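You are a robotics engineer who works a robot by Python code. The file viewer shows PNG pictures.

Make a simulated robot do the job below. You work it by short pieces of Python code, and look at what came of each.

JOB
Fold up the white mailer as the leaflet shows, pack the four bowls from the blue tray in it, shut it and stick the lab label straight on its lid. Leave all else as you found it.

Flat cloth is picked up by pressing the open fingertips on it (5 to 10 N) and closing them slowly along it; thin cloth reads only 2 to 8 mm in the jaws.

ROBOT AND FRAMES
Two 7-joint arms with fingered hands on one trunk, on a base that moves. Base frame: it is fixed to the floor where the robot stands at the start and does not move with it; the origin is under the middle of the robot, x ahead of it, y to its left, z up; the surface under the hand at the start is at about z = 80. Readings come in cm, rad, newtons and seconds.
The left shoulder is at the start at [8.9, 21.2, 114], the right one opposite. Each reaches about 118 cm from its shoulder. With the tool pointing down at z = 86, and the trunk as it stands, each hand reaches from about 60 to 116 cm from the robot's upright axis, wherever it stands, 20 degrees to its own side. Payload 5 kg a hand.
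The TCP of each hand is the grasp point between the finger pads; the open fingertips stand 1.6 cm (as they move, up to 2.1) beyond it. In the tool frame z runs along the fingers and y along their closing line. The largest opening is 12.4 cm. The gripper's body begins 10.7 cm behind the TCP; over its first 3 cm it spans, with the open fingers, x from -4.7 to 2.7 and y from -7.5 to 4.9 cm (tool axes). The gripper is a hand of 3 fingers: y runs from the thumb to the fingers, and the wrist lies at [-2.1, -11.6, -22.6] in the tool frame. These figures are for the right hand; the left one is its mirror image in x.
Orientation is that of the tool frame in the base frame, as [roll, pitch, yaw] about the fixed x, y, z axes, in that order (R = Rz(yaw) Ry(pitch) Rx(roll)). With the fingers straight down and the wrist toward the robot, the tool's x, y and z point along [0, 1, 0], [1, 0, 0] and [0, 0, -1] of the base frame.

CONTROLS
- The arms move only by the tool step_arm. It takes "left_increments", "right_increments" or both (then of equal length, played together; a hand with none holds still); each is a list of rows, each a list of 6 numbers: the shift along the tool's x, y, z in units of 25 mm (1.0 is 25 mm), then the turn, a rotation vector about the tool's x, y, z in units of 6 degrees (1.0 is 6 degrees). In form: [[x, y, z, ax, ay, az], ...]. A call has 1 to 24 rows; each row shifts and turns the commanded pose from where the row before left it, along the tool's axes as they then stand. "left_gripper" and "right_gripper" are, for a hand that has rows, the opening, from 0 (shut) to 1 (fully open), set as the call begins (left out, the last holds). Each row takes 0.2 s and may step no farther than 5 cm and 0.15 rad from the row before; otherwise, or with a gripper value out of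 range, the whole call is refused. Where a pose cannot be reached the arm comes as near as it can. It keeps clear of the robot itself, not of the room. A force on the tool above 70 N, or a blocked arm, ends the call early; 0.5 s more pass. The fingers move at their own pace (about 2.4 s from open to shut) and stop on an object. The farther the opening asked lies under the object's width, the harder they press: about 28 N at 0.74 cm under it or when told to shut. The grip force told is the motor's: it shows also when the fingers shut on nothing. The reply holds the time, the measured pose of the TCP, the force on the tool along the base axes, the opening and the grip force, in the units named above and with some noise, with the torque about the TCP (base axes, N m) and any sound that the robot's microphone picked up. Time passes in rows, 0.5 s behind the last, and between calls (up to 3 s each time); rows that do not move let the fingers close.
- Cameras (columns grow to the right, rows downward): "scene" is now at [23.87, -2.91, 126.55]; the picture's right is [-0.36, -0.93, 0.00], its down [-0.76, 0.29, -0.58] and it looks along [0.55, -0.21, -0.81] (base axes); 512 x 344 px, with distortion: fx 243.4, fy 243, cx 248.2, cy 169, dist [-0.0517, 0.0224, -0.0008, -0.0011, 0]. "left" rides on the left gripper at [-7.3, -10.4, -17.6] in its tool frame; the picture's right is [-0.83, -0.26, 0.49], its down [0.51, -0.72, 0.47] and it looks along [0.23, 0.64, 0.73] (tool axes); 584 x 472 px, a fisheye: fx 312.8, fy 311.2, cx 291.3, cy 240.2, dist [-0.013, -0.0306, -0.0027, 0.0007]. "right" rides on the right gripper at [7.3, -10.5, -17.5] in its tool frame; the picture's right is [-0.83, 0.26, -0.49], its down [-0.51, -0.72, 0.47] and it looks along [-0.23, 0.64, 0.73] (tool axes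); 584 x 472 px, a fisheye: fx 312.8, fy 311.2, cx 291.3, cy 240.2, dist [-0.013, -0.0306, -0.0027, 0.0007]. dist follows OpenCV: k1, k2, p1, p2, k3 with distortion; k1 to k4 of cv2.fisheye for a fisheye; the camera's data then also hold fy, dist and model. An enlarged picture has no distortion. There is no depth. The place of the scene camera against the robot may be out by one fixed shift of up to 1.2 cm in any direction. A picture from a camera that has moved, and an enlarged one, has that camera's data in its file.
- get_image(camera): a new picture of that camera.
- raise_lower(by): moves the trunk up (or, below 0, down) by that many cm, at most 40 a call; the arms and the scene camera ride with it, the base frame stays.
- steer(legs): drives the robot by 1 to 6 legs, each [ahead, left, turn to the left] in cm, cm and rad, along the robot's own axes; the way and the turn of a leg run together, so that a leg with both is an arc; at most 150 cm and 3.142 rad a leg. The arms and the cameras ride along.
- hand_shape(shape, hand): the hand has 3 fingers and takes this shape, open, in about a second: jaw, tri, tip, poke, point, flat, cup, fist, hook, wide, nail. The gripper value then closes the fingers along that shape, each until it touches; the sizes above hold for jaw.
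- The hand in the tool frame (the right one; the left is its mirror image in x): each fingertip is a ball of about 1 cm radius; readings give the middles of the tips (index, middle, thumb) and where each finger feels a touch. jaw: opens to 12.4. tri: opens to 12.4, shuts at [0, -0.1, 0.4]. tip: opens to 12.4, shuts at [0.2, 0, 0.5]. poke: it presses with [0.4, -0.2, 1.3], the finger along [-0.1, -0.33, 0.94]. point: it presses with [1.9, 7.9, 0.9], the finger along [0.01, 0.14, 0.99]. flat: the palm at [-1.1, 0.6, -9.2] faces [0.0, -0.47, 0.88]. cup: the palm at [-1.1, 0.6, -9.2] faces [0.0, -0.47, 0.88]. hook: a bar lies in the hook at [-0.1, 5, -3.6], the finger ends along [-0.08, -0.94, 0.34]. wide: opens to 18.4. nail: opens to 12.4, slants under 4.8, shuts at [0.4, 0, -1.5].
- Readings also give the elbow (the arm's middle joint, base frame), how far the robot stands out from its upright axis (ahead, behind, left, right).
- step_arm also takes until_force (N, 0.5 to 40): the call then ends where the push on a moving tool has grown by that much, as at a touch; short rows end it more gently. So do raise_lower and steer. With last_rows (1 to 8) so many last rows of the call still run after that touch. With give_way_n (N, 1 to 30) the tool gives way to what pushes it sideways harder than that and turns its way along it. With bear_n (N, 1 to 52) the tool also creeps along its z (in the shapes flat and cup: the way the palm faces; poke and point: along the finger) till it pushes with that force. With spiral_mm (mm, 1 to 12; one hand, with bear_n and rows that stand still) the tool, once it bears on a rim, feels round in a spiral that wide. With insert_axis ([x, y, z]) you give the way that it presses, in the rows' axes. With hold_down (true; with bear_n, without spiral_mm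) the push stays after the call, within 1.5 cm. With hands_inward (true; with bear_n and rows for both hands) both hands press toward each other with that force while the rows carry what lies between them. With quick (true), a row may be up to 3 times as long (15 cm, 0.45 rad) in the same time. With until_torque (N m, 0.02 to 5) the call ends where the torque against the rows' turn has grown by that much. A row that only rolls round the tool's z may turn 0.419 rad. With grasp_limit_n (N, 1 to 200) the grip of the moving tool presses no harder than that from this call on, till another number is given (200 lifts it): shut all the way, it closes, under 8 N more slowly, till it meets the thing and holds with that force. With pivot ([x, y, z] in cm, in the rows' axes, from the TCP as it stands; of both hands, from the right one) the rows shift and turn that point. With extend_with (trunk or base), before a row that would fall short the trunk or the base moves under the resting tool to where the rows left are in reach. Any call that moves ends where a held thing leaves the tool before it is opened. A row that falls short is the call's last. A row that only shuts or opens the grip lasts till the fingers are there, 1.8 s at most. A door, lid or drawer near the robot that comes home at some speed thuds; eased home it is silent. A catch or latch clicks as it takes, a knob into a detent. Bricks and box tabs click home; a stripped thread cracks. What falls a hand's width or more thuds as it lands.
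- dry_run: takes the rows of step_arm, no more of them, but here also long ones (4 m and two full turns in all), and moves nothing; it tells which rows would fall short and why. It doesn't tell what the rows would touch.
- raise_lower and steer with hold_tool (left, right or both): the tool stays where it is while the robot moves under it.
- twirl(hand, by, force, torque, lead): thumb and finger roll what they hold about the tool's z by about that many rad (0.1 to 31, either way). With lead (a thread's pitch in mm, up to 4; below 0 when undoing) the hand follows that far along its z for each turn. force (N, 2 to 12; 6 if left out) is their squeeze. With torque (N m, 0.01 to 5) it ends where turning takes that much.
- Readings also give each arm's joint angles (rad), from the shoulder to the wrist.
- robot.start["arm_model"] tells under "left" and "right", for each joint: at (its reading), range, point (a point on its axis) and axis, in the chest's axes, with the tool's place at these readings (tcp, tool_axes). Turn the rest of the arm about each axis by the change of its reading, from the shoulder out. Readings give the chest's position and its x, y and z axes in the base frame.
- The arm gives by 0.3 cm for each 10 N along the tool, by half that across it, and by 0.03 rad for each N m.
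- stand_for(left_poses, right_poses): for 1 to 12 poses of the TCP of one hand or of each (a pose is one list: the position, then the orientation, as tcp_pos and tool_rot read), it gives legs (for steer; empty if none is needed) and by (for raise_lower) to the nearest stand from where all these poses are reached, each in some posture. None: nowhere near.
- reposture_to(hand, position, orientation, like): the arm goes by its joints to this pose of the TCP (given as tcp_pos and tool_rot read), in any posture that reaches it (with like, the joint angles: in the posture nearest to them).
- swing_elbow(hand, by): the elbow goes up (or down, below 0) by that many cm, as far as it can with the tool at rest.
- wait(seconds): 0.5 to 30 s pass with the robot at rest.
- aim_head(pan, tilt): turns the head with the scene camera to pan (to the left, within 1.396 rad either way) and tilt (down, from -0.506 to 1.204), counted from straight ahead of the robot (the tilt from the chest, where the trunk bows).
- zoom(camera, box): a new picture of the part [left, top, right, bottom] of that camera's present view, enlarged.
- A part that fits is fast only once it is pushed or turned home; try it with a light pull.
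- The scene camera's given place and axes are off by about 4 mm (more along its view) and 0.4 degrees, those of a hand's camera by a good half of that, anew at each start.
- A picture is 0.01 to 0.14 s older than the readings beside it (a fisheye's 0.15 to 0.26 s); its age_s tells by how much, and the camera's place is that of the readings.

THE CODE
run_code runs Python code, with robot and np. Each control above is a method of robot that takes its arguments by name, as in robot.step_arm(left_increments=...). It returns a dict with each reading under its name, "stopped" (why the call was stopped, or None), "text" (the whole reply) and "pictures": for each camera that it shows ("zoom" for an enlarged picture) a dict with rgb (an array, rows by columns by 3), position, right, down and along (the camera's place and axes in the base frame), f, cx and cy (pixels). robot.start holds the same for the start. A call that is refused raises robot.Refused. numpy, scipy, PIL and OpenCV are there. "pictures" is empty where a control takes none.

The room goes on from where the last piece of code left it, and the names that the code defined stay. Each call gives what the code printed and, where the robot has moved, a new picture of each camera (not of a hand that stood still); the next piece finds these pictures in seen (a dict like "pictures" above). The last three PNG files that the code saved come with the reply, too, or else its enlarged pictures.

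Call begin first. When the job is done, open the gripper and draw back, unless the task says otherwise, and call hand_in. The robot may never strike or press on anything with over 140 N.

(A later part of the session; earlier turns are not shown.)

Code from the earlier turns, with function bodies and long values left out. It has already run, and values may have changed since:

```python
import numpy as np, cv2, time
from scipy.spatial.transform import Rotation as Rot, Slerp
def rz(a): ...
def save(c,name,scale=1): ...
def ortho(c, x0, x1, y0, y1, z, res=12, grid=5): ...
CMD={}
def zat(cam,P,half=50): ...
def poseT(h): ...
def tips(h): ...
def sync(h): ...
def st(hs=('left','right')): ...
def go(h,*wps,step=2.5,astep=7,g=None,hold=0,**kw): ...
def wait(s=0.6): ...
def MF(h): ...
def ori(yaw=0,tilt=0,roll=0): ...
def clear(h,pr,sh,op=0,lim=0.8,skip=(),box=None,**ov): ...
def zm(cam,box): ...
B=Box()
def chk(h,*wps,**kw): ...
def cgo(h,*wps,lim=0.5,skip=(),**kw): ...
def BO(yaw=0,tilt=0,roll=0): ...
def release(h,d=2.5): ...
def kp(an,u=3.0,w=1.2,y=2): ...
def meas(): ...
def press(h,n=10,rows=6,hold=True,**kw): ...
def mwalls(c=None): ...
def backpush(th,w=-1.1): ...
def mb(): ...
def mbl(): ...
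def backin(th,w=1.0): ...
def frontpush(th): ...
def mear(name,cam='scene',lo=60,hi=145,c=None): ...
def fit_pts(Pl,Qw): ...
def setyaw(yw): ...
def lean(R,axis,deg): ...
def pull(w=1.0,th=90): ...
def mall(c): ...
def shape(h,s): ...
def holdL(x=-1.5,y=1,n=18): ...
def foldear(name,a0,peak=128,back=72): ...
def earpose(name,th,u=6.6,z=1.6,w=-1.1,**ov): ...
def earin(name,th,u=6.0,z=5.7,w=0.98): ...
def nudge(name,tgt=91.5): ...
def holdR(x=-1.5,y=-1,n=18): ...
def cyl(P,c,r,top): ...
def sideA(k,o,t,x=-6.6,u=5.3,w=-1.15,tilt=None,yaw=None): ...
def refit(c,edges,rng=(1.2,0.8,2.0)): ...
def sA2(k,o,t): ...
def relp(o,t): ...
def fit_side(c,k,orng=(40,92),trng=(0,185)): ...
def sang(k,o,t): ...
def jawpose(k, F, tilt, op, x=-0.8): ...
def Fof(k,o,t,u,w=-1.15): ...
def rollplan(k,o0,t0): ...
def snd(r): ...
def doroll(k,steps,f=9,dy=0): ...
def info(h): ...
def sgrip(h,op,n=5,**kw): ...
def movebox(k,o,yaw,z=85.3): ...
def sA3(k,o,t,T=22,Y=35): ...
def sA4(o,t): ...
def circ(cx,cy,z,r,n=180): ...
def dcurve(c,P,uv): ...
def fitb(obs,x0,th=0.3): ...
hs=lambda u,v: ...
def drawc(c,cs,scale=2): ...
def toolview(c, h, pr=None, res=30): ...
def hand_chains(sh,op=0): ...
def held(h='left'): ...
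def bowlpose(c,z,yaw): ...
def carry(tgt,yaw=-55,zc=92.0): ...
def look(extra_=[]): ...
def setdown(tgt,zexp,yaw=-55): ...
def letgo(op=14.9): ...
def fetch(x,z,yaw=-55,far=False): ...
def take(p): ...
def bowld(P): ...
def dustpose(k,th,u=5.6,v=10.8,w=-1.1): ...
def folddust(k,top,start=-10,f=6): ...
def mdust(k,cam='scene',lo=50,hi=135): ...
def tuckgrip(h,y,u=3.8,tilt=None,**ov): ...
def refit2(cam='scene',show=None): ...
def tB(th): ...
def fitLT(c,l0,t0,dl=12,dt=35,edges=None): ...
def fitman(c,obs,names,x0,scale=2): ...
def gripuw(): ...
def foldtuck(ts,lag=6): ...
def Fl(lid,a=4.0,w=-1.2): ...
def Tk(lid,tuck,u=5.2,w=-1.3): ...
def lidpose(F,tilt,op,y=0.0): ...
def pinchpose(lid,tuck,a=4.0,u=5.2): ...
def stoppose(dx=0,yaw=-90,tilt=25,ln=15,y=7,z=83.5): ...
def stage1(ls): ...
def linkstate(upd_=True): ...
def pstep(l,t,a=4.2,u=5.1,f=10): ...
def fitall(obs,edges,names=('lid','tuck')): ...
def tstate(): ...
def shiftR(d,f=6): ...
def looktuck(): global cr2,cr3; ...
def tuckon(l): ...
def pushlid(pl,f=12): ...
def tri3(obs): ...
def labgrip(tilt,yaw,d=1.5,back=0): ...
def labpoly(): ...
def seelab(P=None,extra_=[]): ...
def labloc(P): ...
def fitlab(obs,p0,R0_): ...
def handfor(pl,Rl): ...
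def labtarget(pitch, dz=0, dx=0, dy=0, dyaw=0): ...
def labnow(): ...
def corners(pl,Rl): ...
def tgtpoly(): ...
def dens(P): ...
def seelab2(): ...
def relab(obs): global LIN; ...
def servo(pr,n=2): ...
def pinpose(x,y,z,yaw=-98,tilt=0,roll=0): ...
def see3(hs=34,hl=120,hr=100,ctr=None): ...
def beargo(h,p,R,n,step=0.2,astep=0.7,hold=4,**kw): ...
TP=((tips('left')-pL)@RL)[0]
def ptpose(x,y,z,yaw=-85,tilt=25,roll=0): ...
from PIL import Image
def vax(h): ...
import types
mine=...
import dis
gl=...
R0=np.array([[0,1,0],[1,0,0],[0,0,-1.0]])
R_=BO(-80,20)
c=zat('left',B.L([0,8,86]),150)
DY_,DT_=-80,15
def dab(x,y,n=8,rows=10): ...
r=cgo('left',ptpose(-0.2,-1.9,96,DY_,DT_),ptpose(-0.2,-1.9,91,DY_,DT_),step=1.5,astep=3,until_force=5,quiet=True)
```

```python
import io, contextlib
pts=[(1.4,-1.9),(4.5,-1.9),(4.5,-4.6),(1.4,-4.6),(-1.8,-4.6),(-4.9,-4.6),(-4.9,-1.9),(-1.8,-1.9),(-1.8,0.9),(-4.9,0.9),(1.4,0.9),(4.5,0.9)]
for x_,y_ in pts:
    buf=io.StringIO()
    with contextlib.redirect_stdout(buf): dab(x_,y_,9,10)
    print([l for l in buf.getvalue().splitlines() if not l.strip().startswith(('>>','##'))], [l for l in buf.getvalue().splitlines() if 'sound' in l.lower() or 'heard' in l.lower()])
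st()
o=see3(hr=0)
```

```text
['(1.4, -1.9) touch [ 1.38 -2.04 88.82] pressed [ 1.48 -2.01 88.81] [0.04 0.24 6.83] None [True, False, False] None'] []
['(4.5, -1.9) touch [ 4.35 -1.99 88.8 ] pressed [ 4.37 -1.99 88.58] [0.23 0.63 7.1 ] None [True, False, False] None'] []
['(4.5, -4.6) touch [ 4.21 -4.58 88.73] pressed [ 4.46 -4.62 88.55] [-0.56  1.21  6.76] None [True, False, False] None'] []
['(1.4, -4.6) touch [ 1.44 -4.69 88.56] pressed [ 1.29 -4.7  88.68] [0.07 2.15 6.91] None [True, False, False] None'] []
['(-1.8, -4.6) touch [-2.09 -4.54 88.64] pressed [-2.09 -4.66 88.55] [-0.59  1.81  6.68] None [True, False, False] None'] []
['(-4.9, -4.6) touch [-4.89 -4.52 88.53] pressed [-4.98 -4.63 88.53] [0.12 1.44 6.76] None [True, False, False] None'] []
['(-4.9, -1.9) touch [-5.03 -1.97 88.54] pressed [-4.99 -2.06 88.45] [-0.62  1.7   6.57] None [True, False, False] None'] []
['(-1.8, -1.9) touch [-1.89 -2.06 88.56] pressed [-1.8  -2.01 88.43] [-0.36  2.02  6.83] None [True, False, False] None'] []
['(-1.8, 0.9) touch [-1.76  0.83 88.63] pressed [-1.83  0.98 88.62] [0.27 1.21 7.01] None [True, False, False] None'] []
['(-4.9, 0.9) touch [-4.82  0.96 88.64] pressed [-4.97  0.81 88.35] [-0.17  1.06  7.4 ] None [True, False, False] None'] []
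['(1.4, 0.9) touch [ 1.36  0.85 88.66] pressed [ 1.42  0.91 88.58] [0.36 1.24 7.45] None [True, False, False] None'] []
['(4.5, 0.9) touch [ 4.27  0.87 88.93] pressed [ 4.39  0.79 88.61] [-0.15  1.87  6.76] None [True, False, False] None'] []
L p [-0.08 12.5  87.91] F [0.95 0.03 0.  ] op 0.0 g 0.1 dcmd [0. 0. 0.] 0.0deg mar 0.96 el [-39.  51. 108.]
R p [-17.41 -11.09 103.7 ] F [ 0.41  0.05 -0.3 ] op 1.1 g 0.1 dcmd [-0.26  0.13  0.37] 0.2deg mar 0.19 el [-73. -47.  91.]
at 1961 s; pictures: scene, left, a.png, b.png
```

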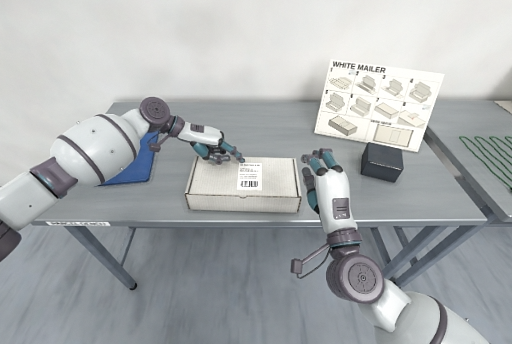

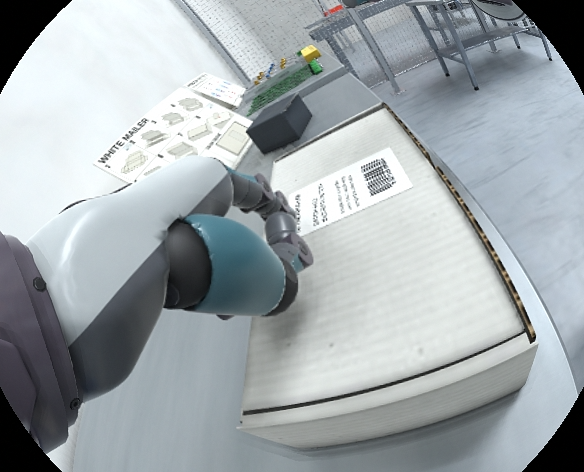

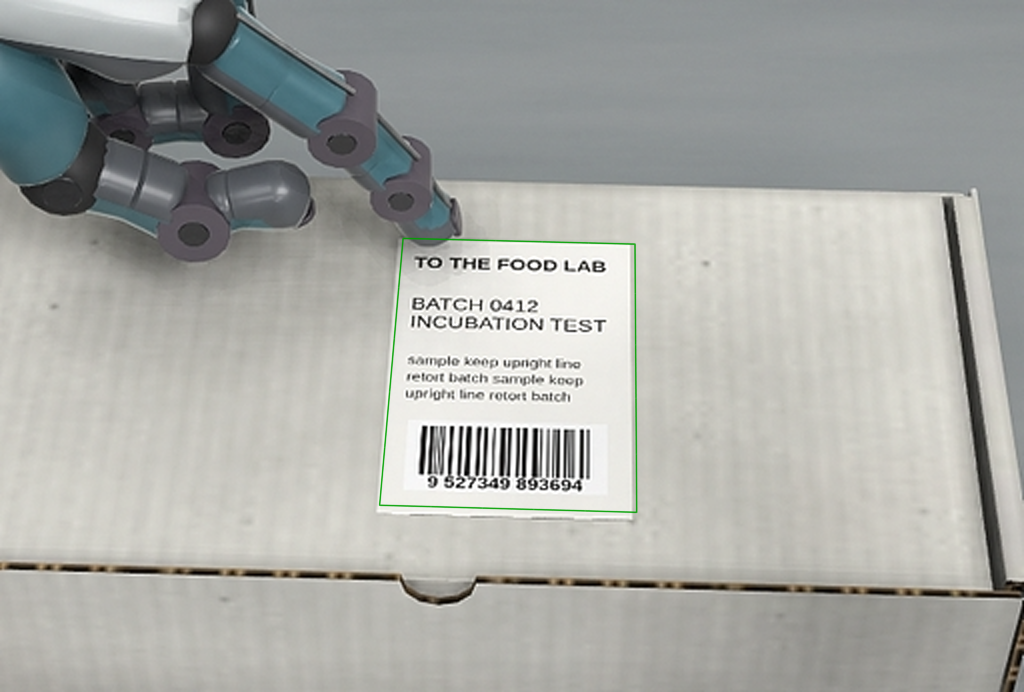

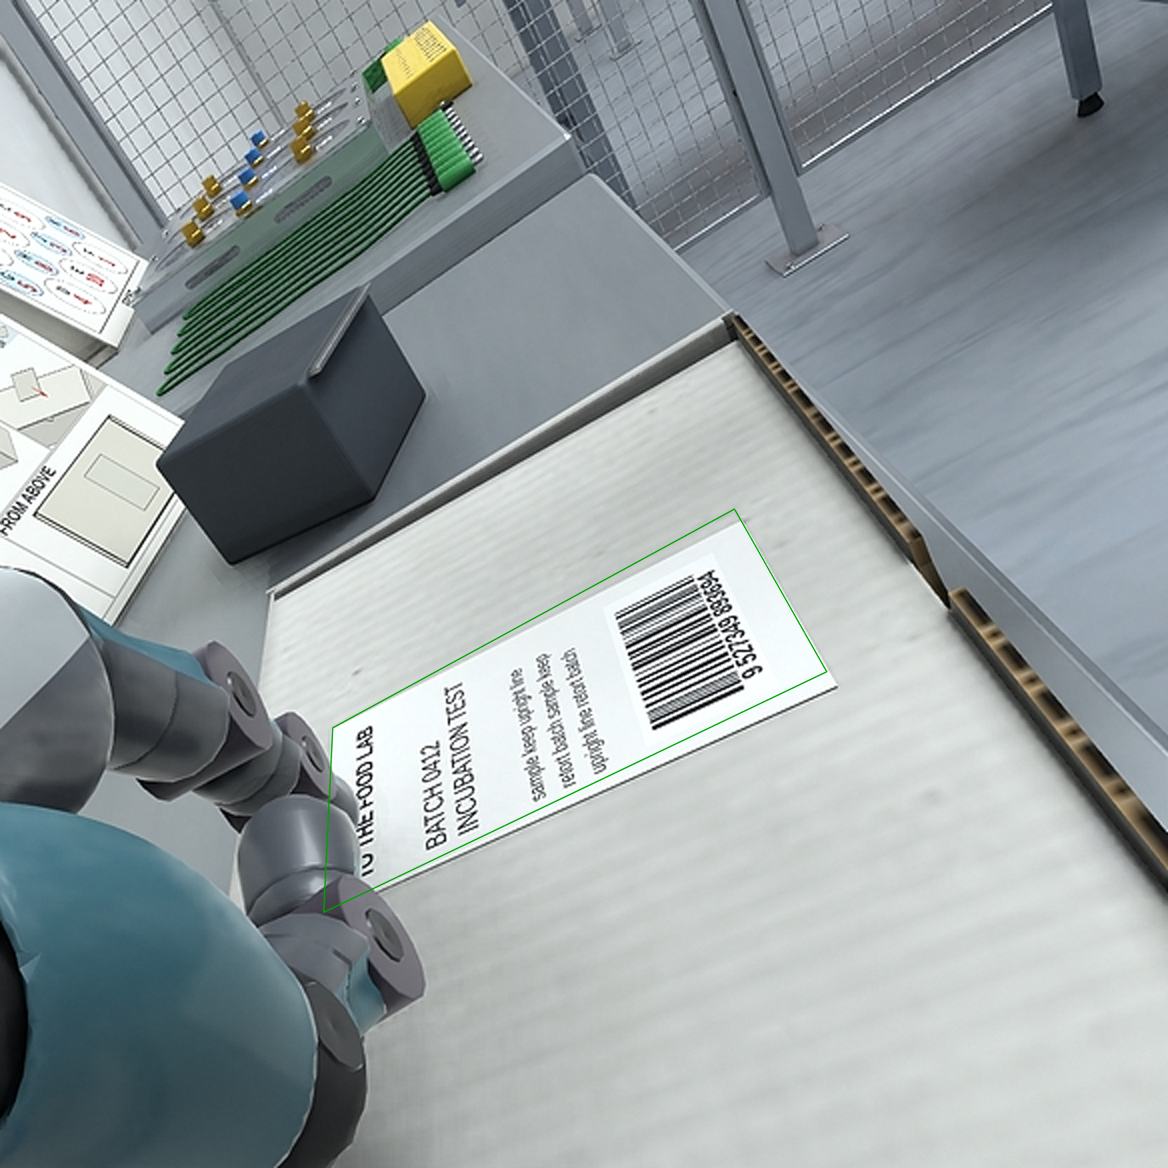

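```python
import cv2
def snap(): return zm('scene',[215,147,283,215])
def shift(a_,b_,box):
    A=cv2.cvtColor(a_['rgb'],cv2.COLOR_RGB2GRAY).astype(np.float32); Bb=cv2.cvtColor(b_['rgb'],cv2.COLOR_RGB2GRAY).astype(np.float32)
    l,t,r_,bt=box; W=cv2.createHanningWindow((r_-l,bt-t),cv2.CV_32F)
    return np.round(cv2.phaseCorrelate(A[t:bt,l:r_].copy(),Bb[t:bt,l:r_].copy(),W)[0],2)
r=cgo('left',ptpose(0.5,-1.9,90.3,DY_,DT_),step=1.0,until_force=5,quiet=True)
r=go('left',ptpose(0.5,-1.9,88.3,DY_,DT_),step=0.15,until_force=2.5,quiet=True)
r=press('left',2.5,rows=8,insert_axis=vax('left')); print(MF('left'))
s0=snap(); save(s0,'a.png',2)
exb=rz(B.yaw)@np.array([1.0,0,0])
for k in range(4):
    sync('left'); pp_,RR_=CMD['left']
    r=beargo('left',pp_+exb*0.25,RR_,2.5,step=0.08,hold=3,insert_axis=vax('left'))
    print(k,r['stopped'],MF('left'),B.loc(tips('left')[0]).round(2))
    if abs(MF('left')[0])>3.3: break
s1=snap(); save(s1,'b.png',2)
print(s0['rgb'].shape)
```

```text
>> left_touch: [[-1.88, 7.61, 0.78], -, -]
   >> stops so far: 1, the hardest at 76 N
   >> stopped in row 13 (left hand): the force on the tool changed by as much as was asked; the commanded pose now lies on the row's line, as far along as the tool got
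   >> left_still pressing with: 2.5
   >> left_touch: [[-1.94, 7.48, 0.67], -, -]
   >> stops so far: 1, the hardest at 76 N
[ 0.51 -0.17  2.49]
   ## stops so far: 1, the hardest at 76 N
0 None [-1.44 -0.34  2.53] [ 0.45 -1.78 88.83]
   ## stops so far: 1, the hardest at 76 N
1 None [-1.29  0.13  2.02] [ 0.75 -1.81 88.8 ]
   ## stops so far: 1, the hardest at 76 N
2 None [-0.66 -0.77  2.48] [ 0.96 -1.72 88.62]
   ## stops so far: 1, the hardest at 76 N
3 None [-0.92  0.7   2.26] [ 1.07 -1.65 88.61]
(346, 512, 3)
at 1976 s; pictures: scene, left, a.png, b.png
```

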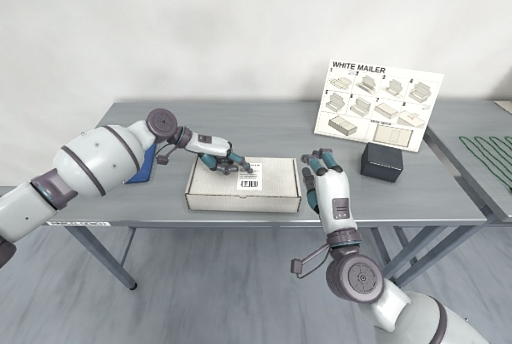

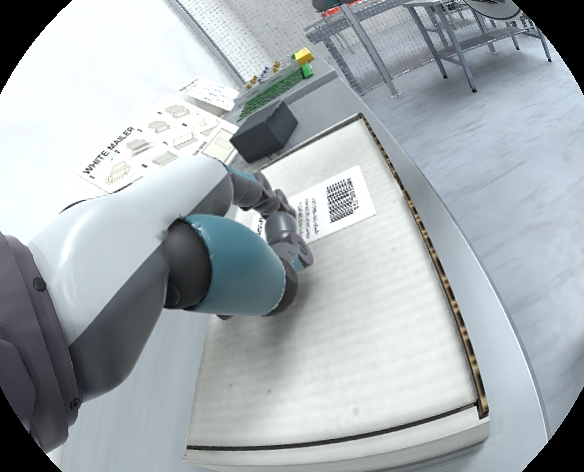

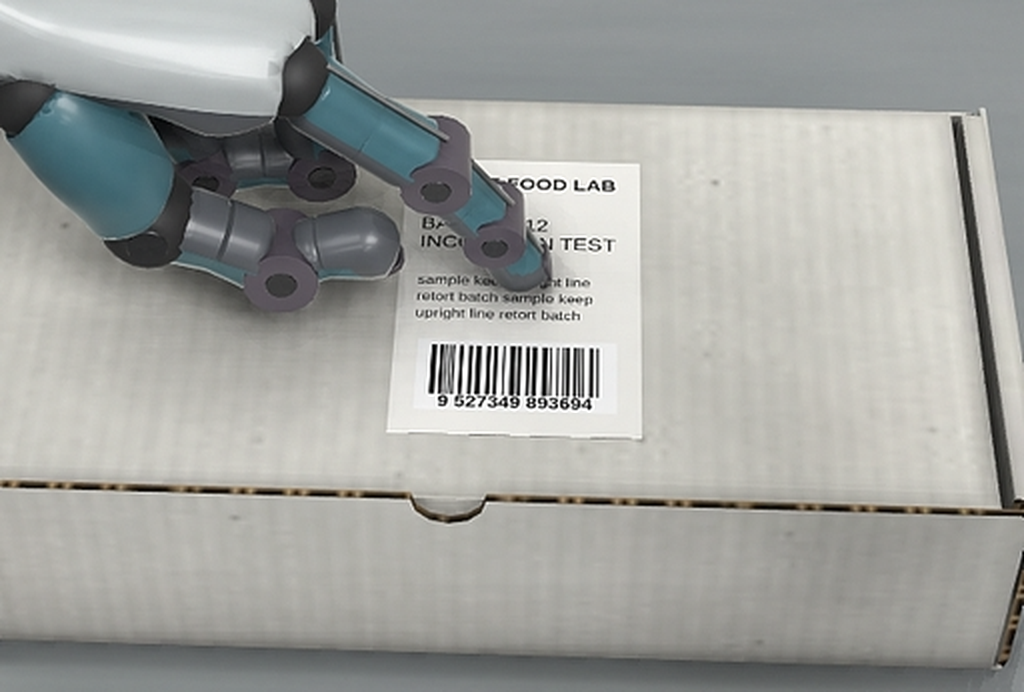

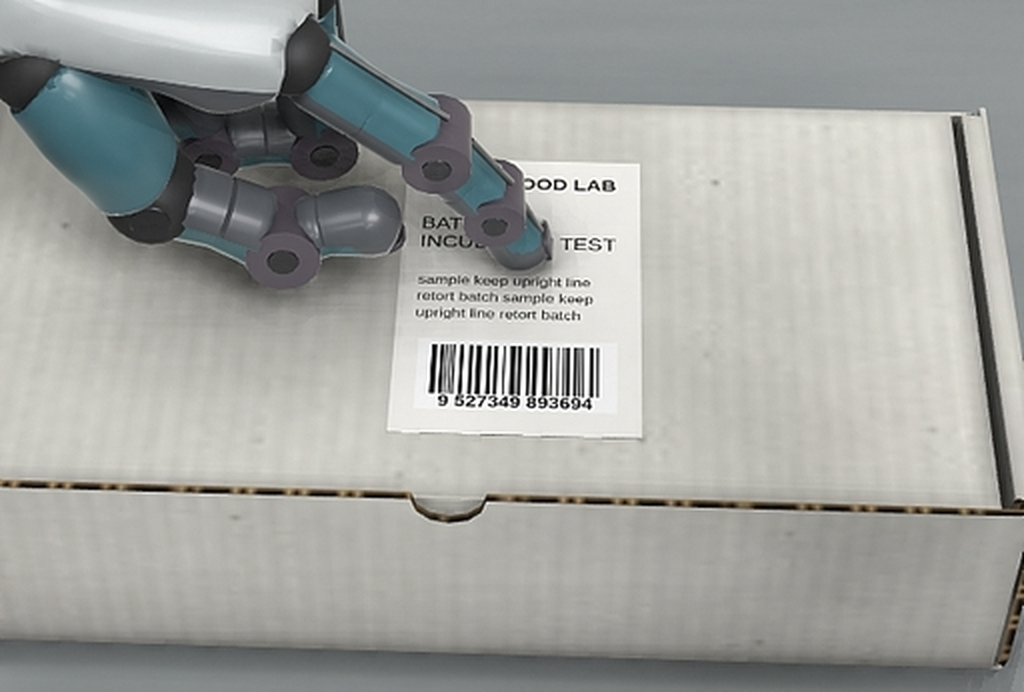

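```python
release('left',1.8)
def quietly(f,*a,**k):
    buf=io.StringIO()
    with contextlib.redirect_stdout(buf): out=f(*a,**k)
    for l in buf.getvalue().splitlines():
        if not l.strip().startswith(('>>','##')) or 'sound' in l.lower(): print(l)
    return out
def stroke(y,x0,x1,n=5.5):
    r=cgo('left',ptpose(x0,y,90.3,DY_,DT_),step=1.0,until_force=5,quiet=True); assert not r['stopped']
    r=go('left',ptpose(x0,y,88.3,DY_,DT_),step=0.2,until_force=2.5,quiet=True)
    r=press('left',n,rows=5,insert_axis=vax('left'))
    sync('left'); pp_,RR_=CMD['left']
    r=beargo('left',pp_+exb*(x1-x0),RR_,n,step=0.5,hold=2,insert_axis=vax('left'))
    print(y,r['stopped'],MF('left'),B.loc(tips('left')[0]).round(2))
    release('left',2.0)
quietly(stroke,-1.9,-5.2,4.9)
s2=snap(); save(s2,'a.png',2)
print('label shift',shift(s0,s2,(200,165,320,225)),'box shift',shift(s0,s2,(170,230,290,290)))
```

```text
-1.9 None [-2.46  0.55  5.21] [ 4.64 -1.77 88.61]
label shift [ 0.13 -0.22] box shift [ 0.07 -0.1 ]
at 1989 s; pictures: scene, left, a.png
```

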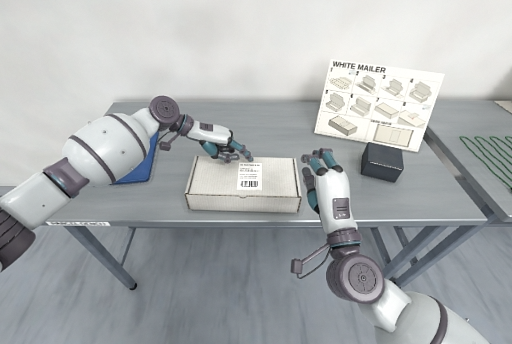

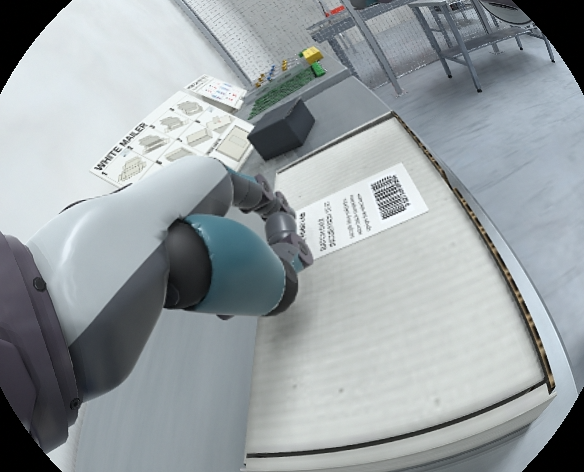

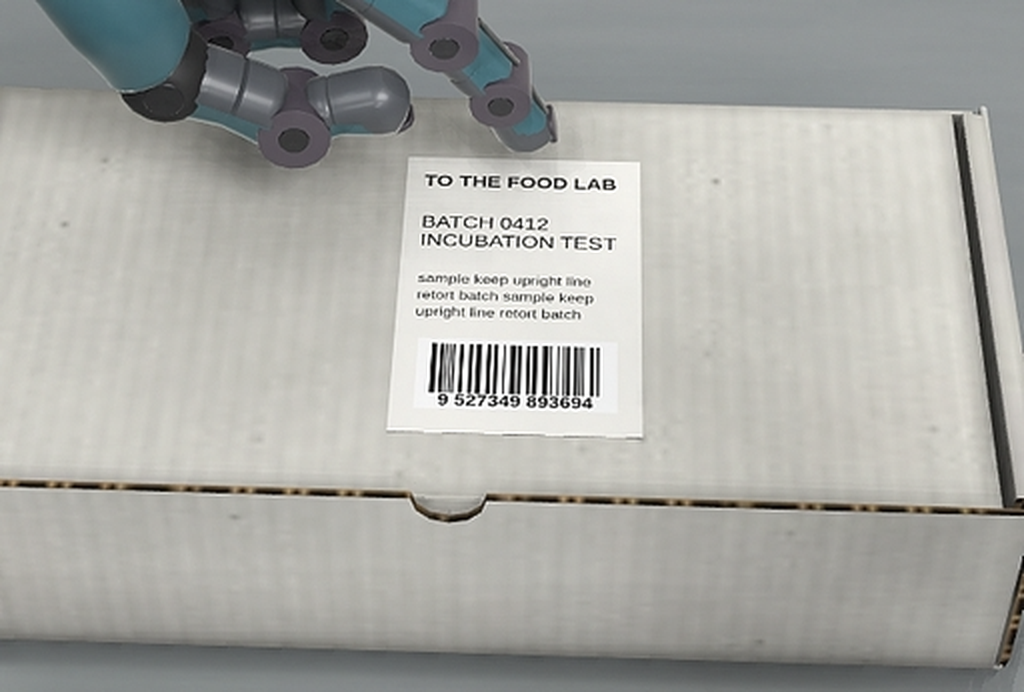

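```python
quietly(stroke,-3.4,4.9,-5.2)
quietly(stroke,-4.9,-5.2,4.9)
quietly(stroke,-0.4,4.9,-5.2)
quietly(stroke,1.1,-5.2,4.9)
quietly(dab,-0.2,-1.9,14,14)
r=cgo('left',ptpose(-0.2,-1.9,96,DY_,DT_),ptpose(2,16,104,DY_,DT_),step=1.5,until_force=6,quiet=True); print(r['stopped'])
s3=snap(); save(s3,'a.png',2)
print('label shift',shift(s0,s3,(200,165,320,225)),'box shift',shift(s0,s3,(170,230,290,290)))
st()
```

```text
-3.4 None [ 2.1  -0.06  5.53] [-5.23 -3.32 88.39]
-4.9 None [-2.75 -0.71  5.39] [ 4.3  -4.79 88.75]
-0.4 None [2.29 0.15 5.31] [-5.05 -0.51 88.56]
1.1 None [-2.57  0.15  5.32] [ 4.62  1.05 88.73]
(-0.2, -1.9) touch [-0.29 -1.85 88.68] pressed [-0.41 -1.95 88.5 ] [-0.61  2.73 11.64] None [True, False, False] None
None
label shift [ 0.33 -0.88] box shift [ 0.13 -0.96]
L p [ -2.18  27.93 101.74] F [ 0.48 -0.14  0.3 ] op 0.01 g 0.1 dcmd [ 0.12 -0.15  0.11] 0.3deg mar 0.67 el [-44.  58. 111.]
R p [-17.58 -11.28 103.65] F [-0.8   0.13  1.1 ] op 1.1 g 0.0 dcmd [-0.08  0.31  0.42] 0.3deg mar 0.19 el [-72. -47.  91.]
at 2054 s; pictures: scene, left, a.png
```

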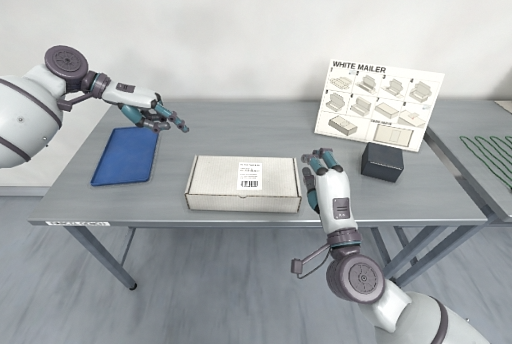

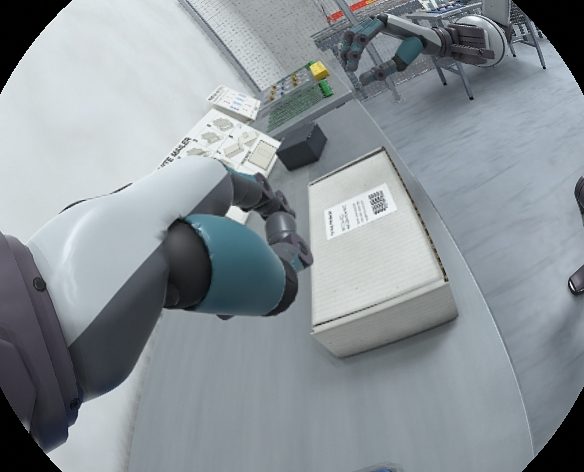

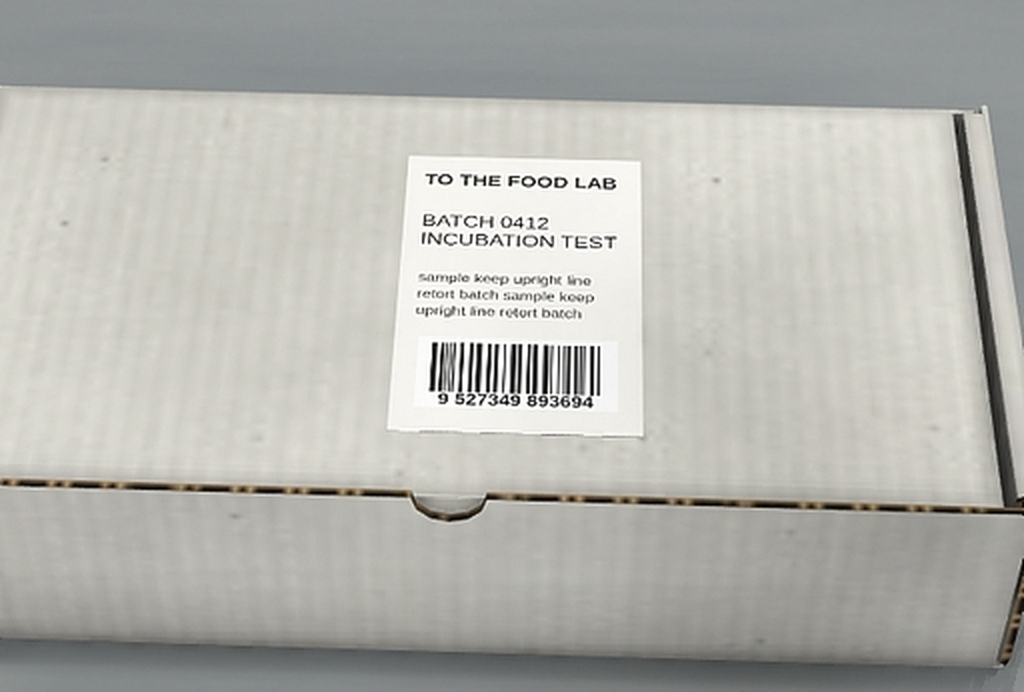

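```python
pr_,Rr_=CMD['right']; pl_,Rl_=CMD['left']
wr=(np.array([-14,-28,112.]),ori(15,45)); wl=(np.array([-8,38,110.]),ori(-45,25))
print(chk('right',wr)); print(chk('left',wl))
r=quietly(cgo,'right',(pr_+[2,-4,4],Rr_),wr,step=2,astep=5,until_force=8,quiet=True); print(r['stopped'])
r=quietly(cgo,'left',wl,step=2,astep=5,until_force=8,quiet=True); print(r['stopped'])
quietly(shape,'left','flat'); quietly(shape,'left','jaw')
quietly(sgrip,'right',12.4,n=12,grasp_limit_n=200); quietly(sgrip,'left',12.4,n=4)
quietly(wait,10); st()
c=zat('scene',B.L([0,0,86]),66); save(c,'a.png',2)
Image.fromarray(ortho(c,-18,7,-16,24,88.0,res=24,grid=5)).save('b.png')
Image.fromarray(robot.start['pictures']['scene']['rgb']).resize((1024,688)).save('c.png')
```

```text
right n 8 minmargin 0.03 q [ 2.37  1.55 -2.27  2.37  2.83  0.56 -1.37] {'IKFAIL': (0, 7)}
(array([ 2.37,  1.55, -2.27,  2.37,  2.83,  0.56, -1.37]), {'IKFAIL': (0, 7)})
left n 6 minmargin 0.62 q [ 1.01  1.32 -0.55  1.9   1.84 -0.71 -0.5 ] {}
(array([ 1.01,  1.32, -0.55,  1.9 ,  1.84, -0.71, -0.5 ]), {})
Traceback (most recent call last):
  File "code219", line 4, in <module>
    r=quietly(cgo,'right',(pr_+[2,-4,4],Rr_),wr,step=2,astep=5,until_force=8,quiet=True); print(r['stopped'])
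  File "code217", line 4, in quietly
    with contextlib.redirect_stdout(buf): out=f(*a,**k)
                                              ~^^^^^^^^
Halt: short
at 2063 s; pictures: scene, right
```

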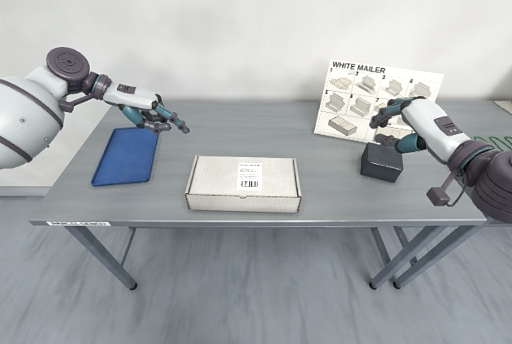

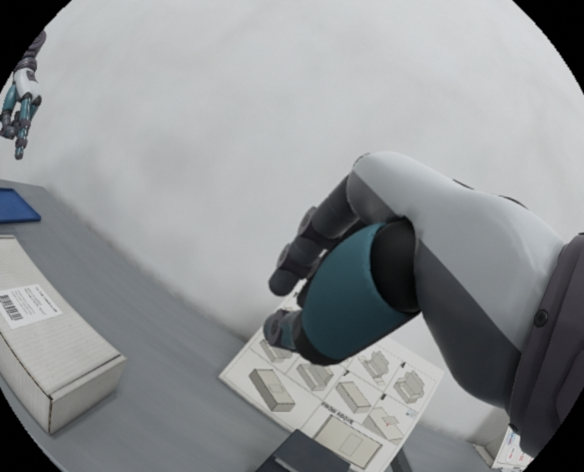

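```python
sync('right'); st()
r=quietly(cgo,'left',wl,step=2,astep=5,until_force=8,quiet=True); print(r['stopped'])
quietly(shape,'left','flat'); quietly(shape,'left','jaw')
print(clear('right',poseT('right'),'jaw',12.4,lim=8))
quietly(sgrip,'right',12.4,n=12,grasp_limit_n=200); quietly(sgrip,'left',12.4,n=4)
quietly(wait,10); st()
c=zat('scene',B.L([0,0,86]),66); save(c,'a.png',2)
Image.fromarray(ortho(c,-18,7,-16,24,88.0,res=24,grid=5)).save('b.png')
Image.fromarray(robot.start['pictures']['scene']['rgb']).resize((1024,688)).save('c.png')
```

```text
L p [ -2.19  27.99 101.74] F [ 0.03 -0.09 -0.3 ] op 0.01 g 0.0 dcmd [ 0.13 -0.21  0.11] 0.3deg mar 0.67 el [-44.  58. 112.]
R p [-13.86 -27.23 111.31] F [ 0.27 -0.43  0.1 ] op 1.1 g 0.0 dcmd [0. 0. 0.] 0.0deg mar 0.01 el [-68. -66. 127.]
None
[]
op 11.79 g 0.1 F [-0.01 -0.    0.06] tips [[-29.33, 116.22], [-31.6, 116.31], [-33.18, 105.98]] []
op 11.92 g 0.1 F [ 0.03 -0.18  0.13] tips [[28.44, 112.69], [30.13, 112.67], [37.91, 106.8]] []
L p [ -8.06  37.89 109.98] F [0.83 0.63 0.2 ] op 11.92 g 0.0 dcmd [0.06 0.11 0.02] 0.2deg mar 0.61 el [-61.  70. 120.]
R p [-13.87 -27.21 111.35] F [ 0.56 -0.65  0.1 ] op 11.79 g 0.0 dcmd [ 0.01 -0.02 -0.04] 0.1deg mar 0.01 el [-68. -66. 127.]
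at 2090 s; pictures: scene, right, left, a.png, b.png, c.png
```

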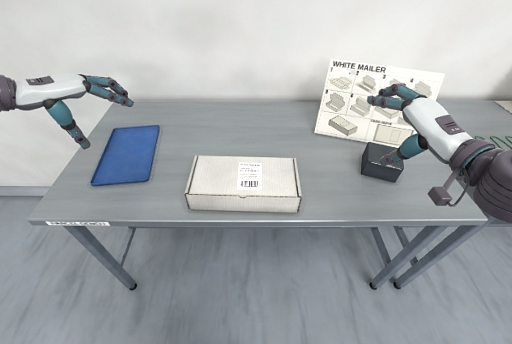

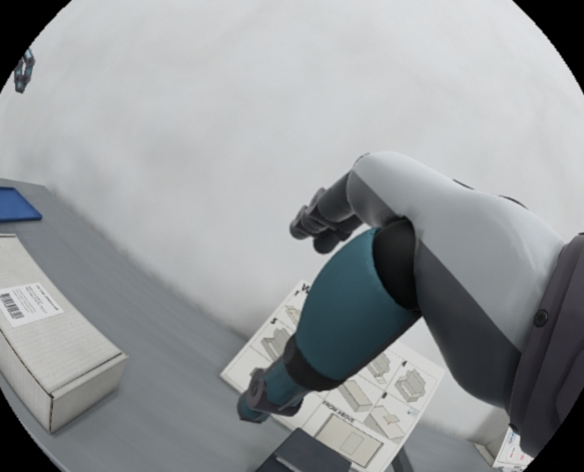

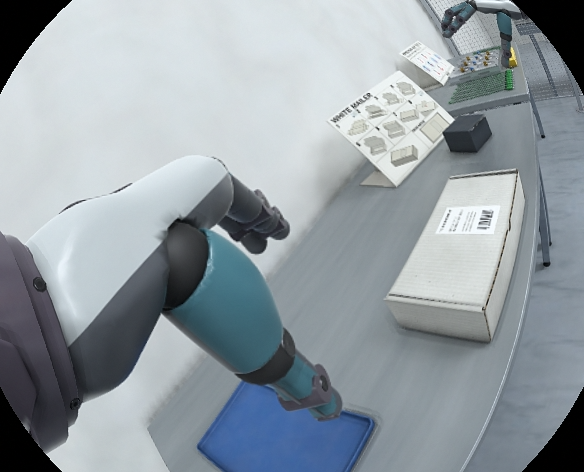

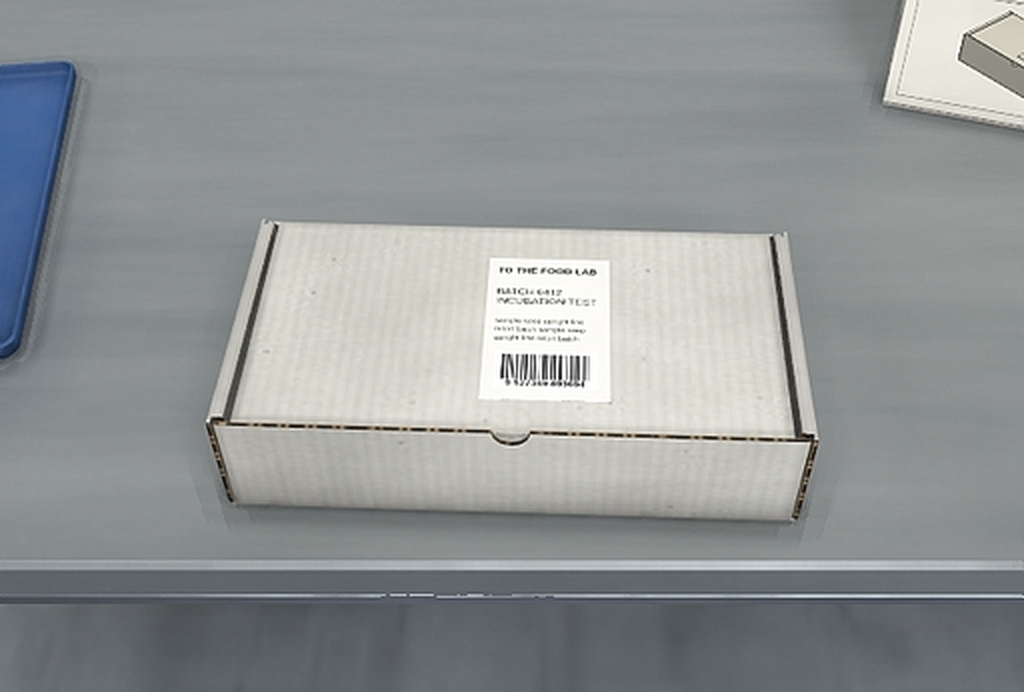

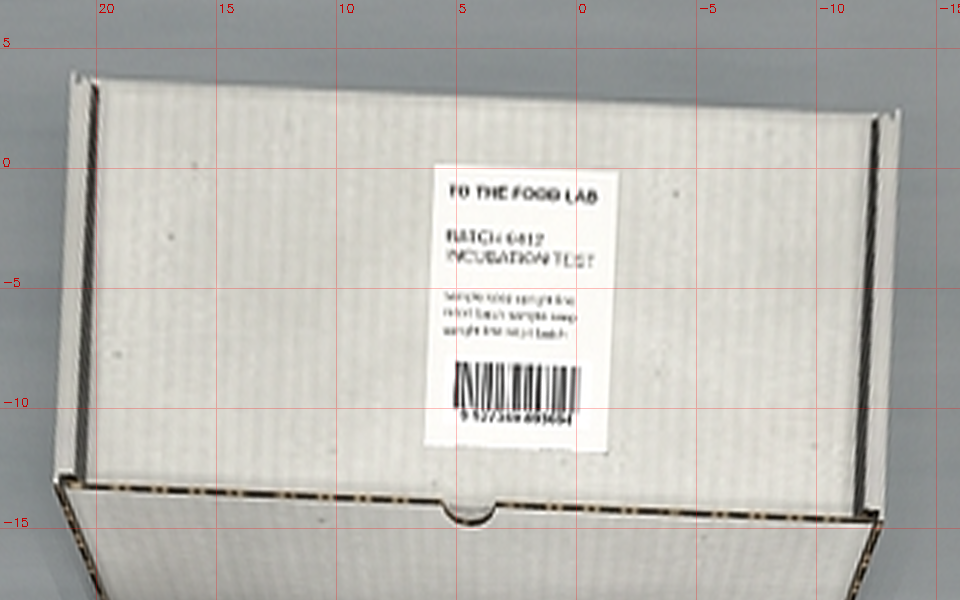

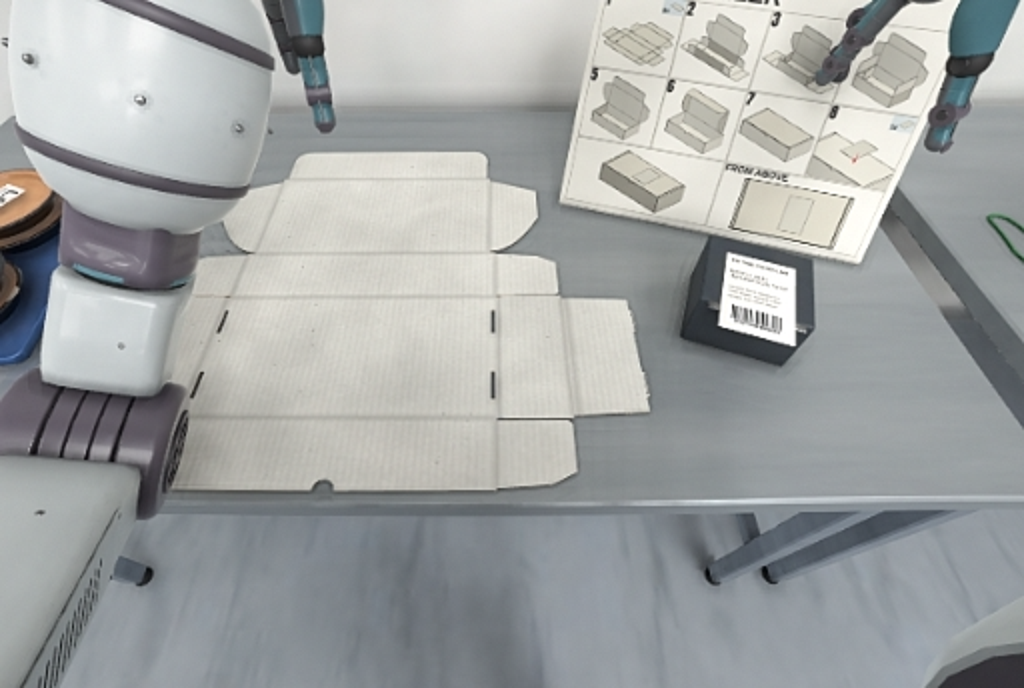

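Request:
hand_in()

```text
Handed in.
```

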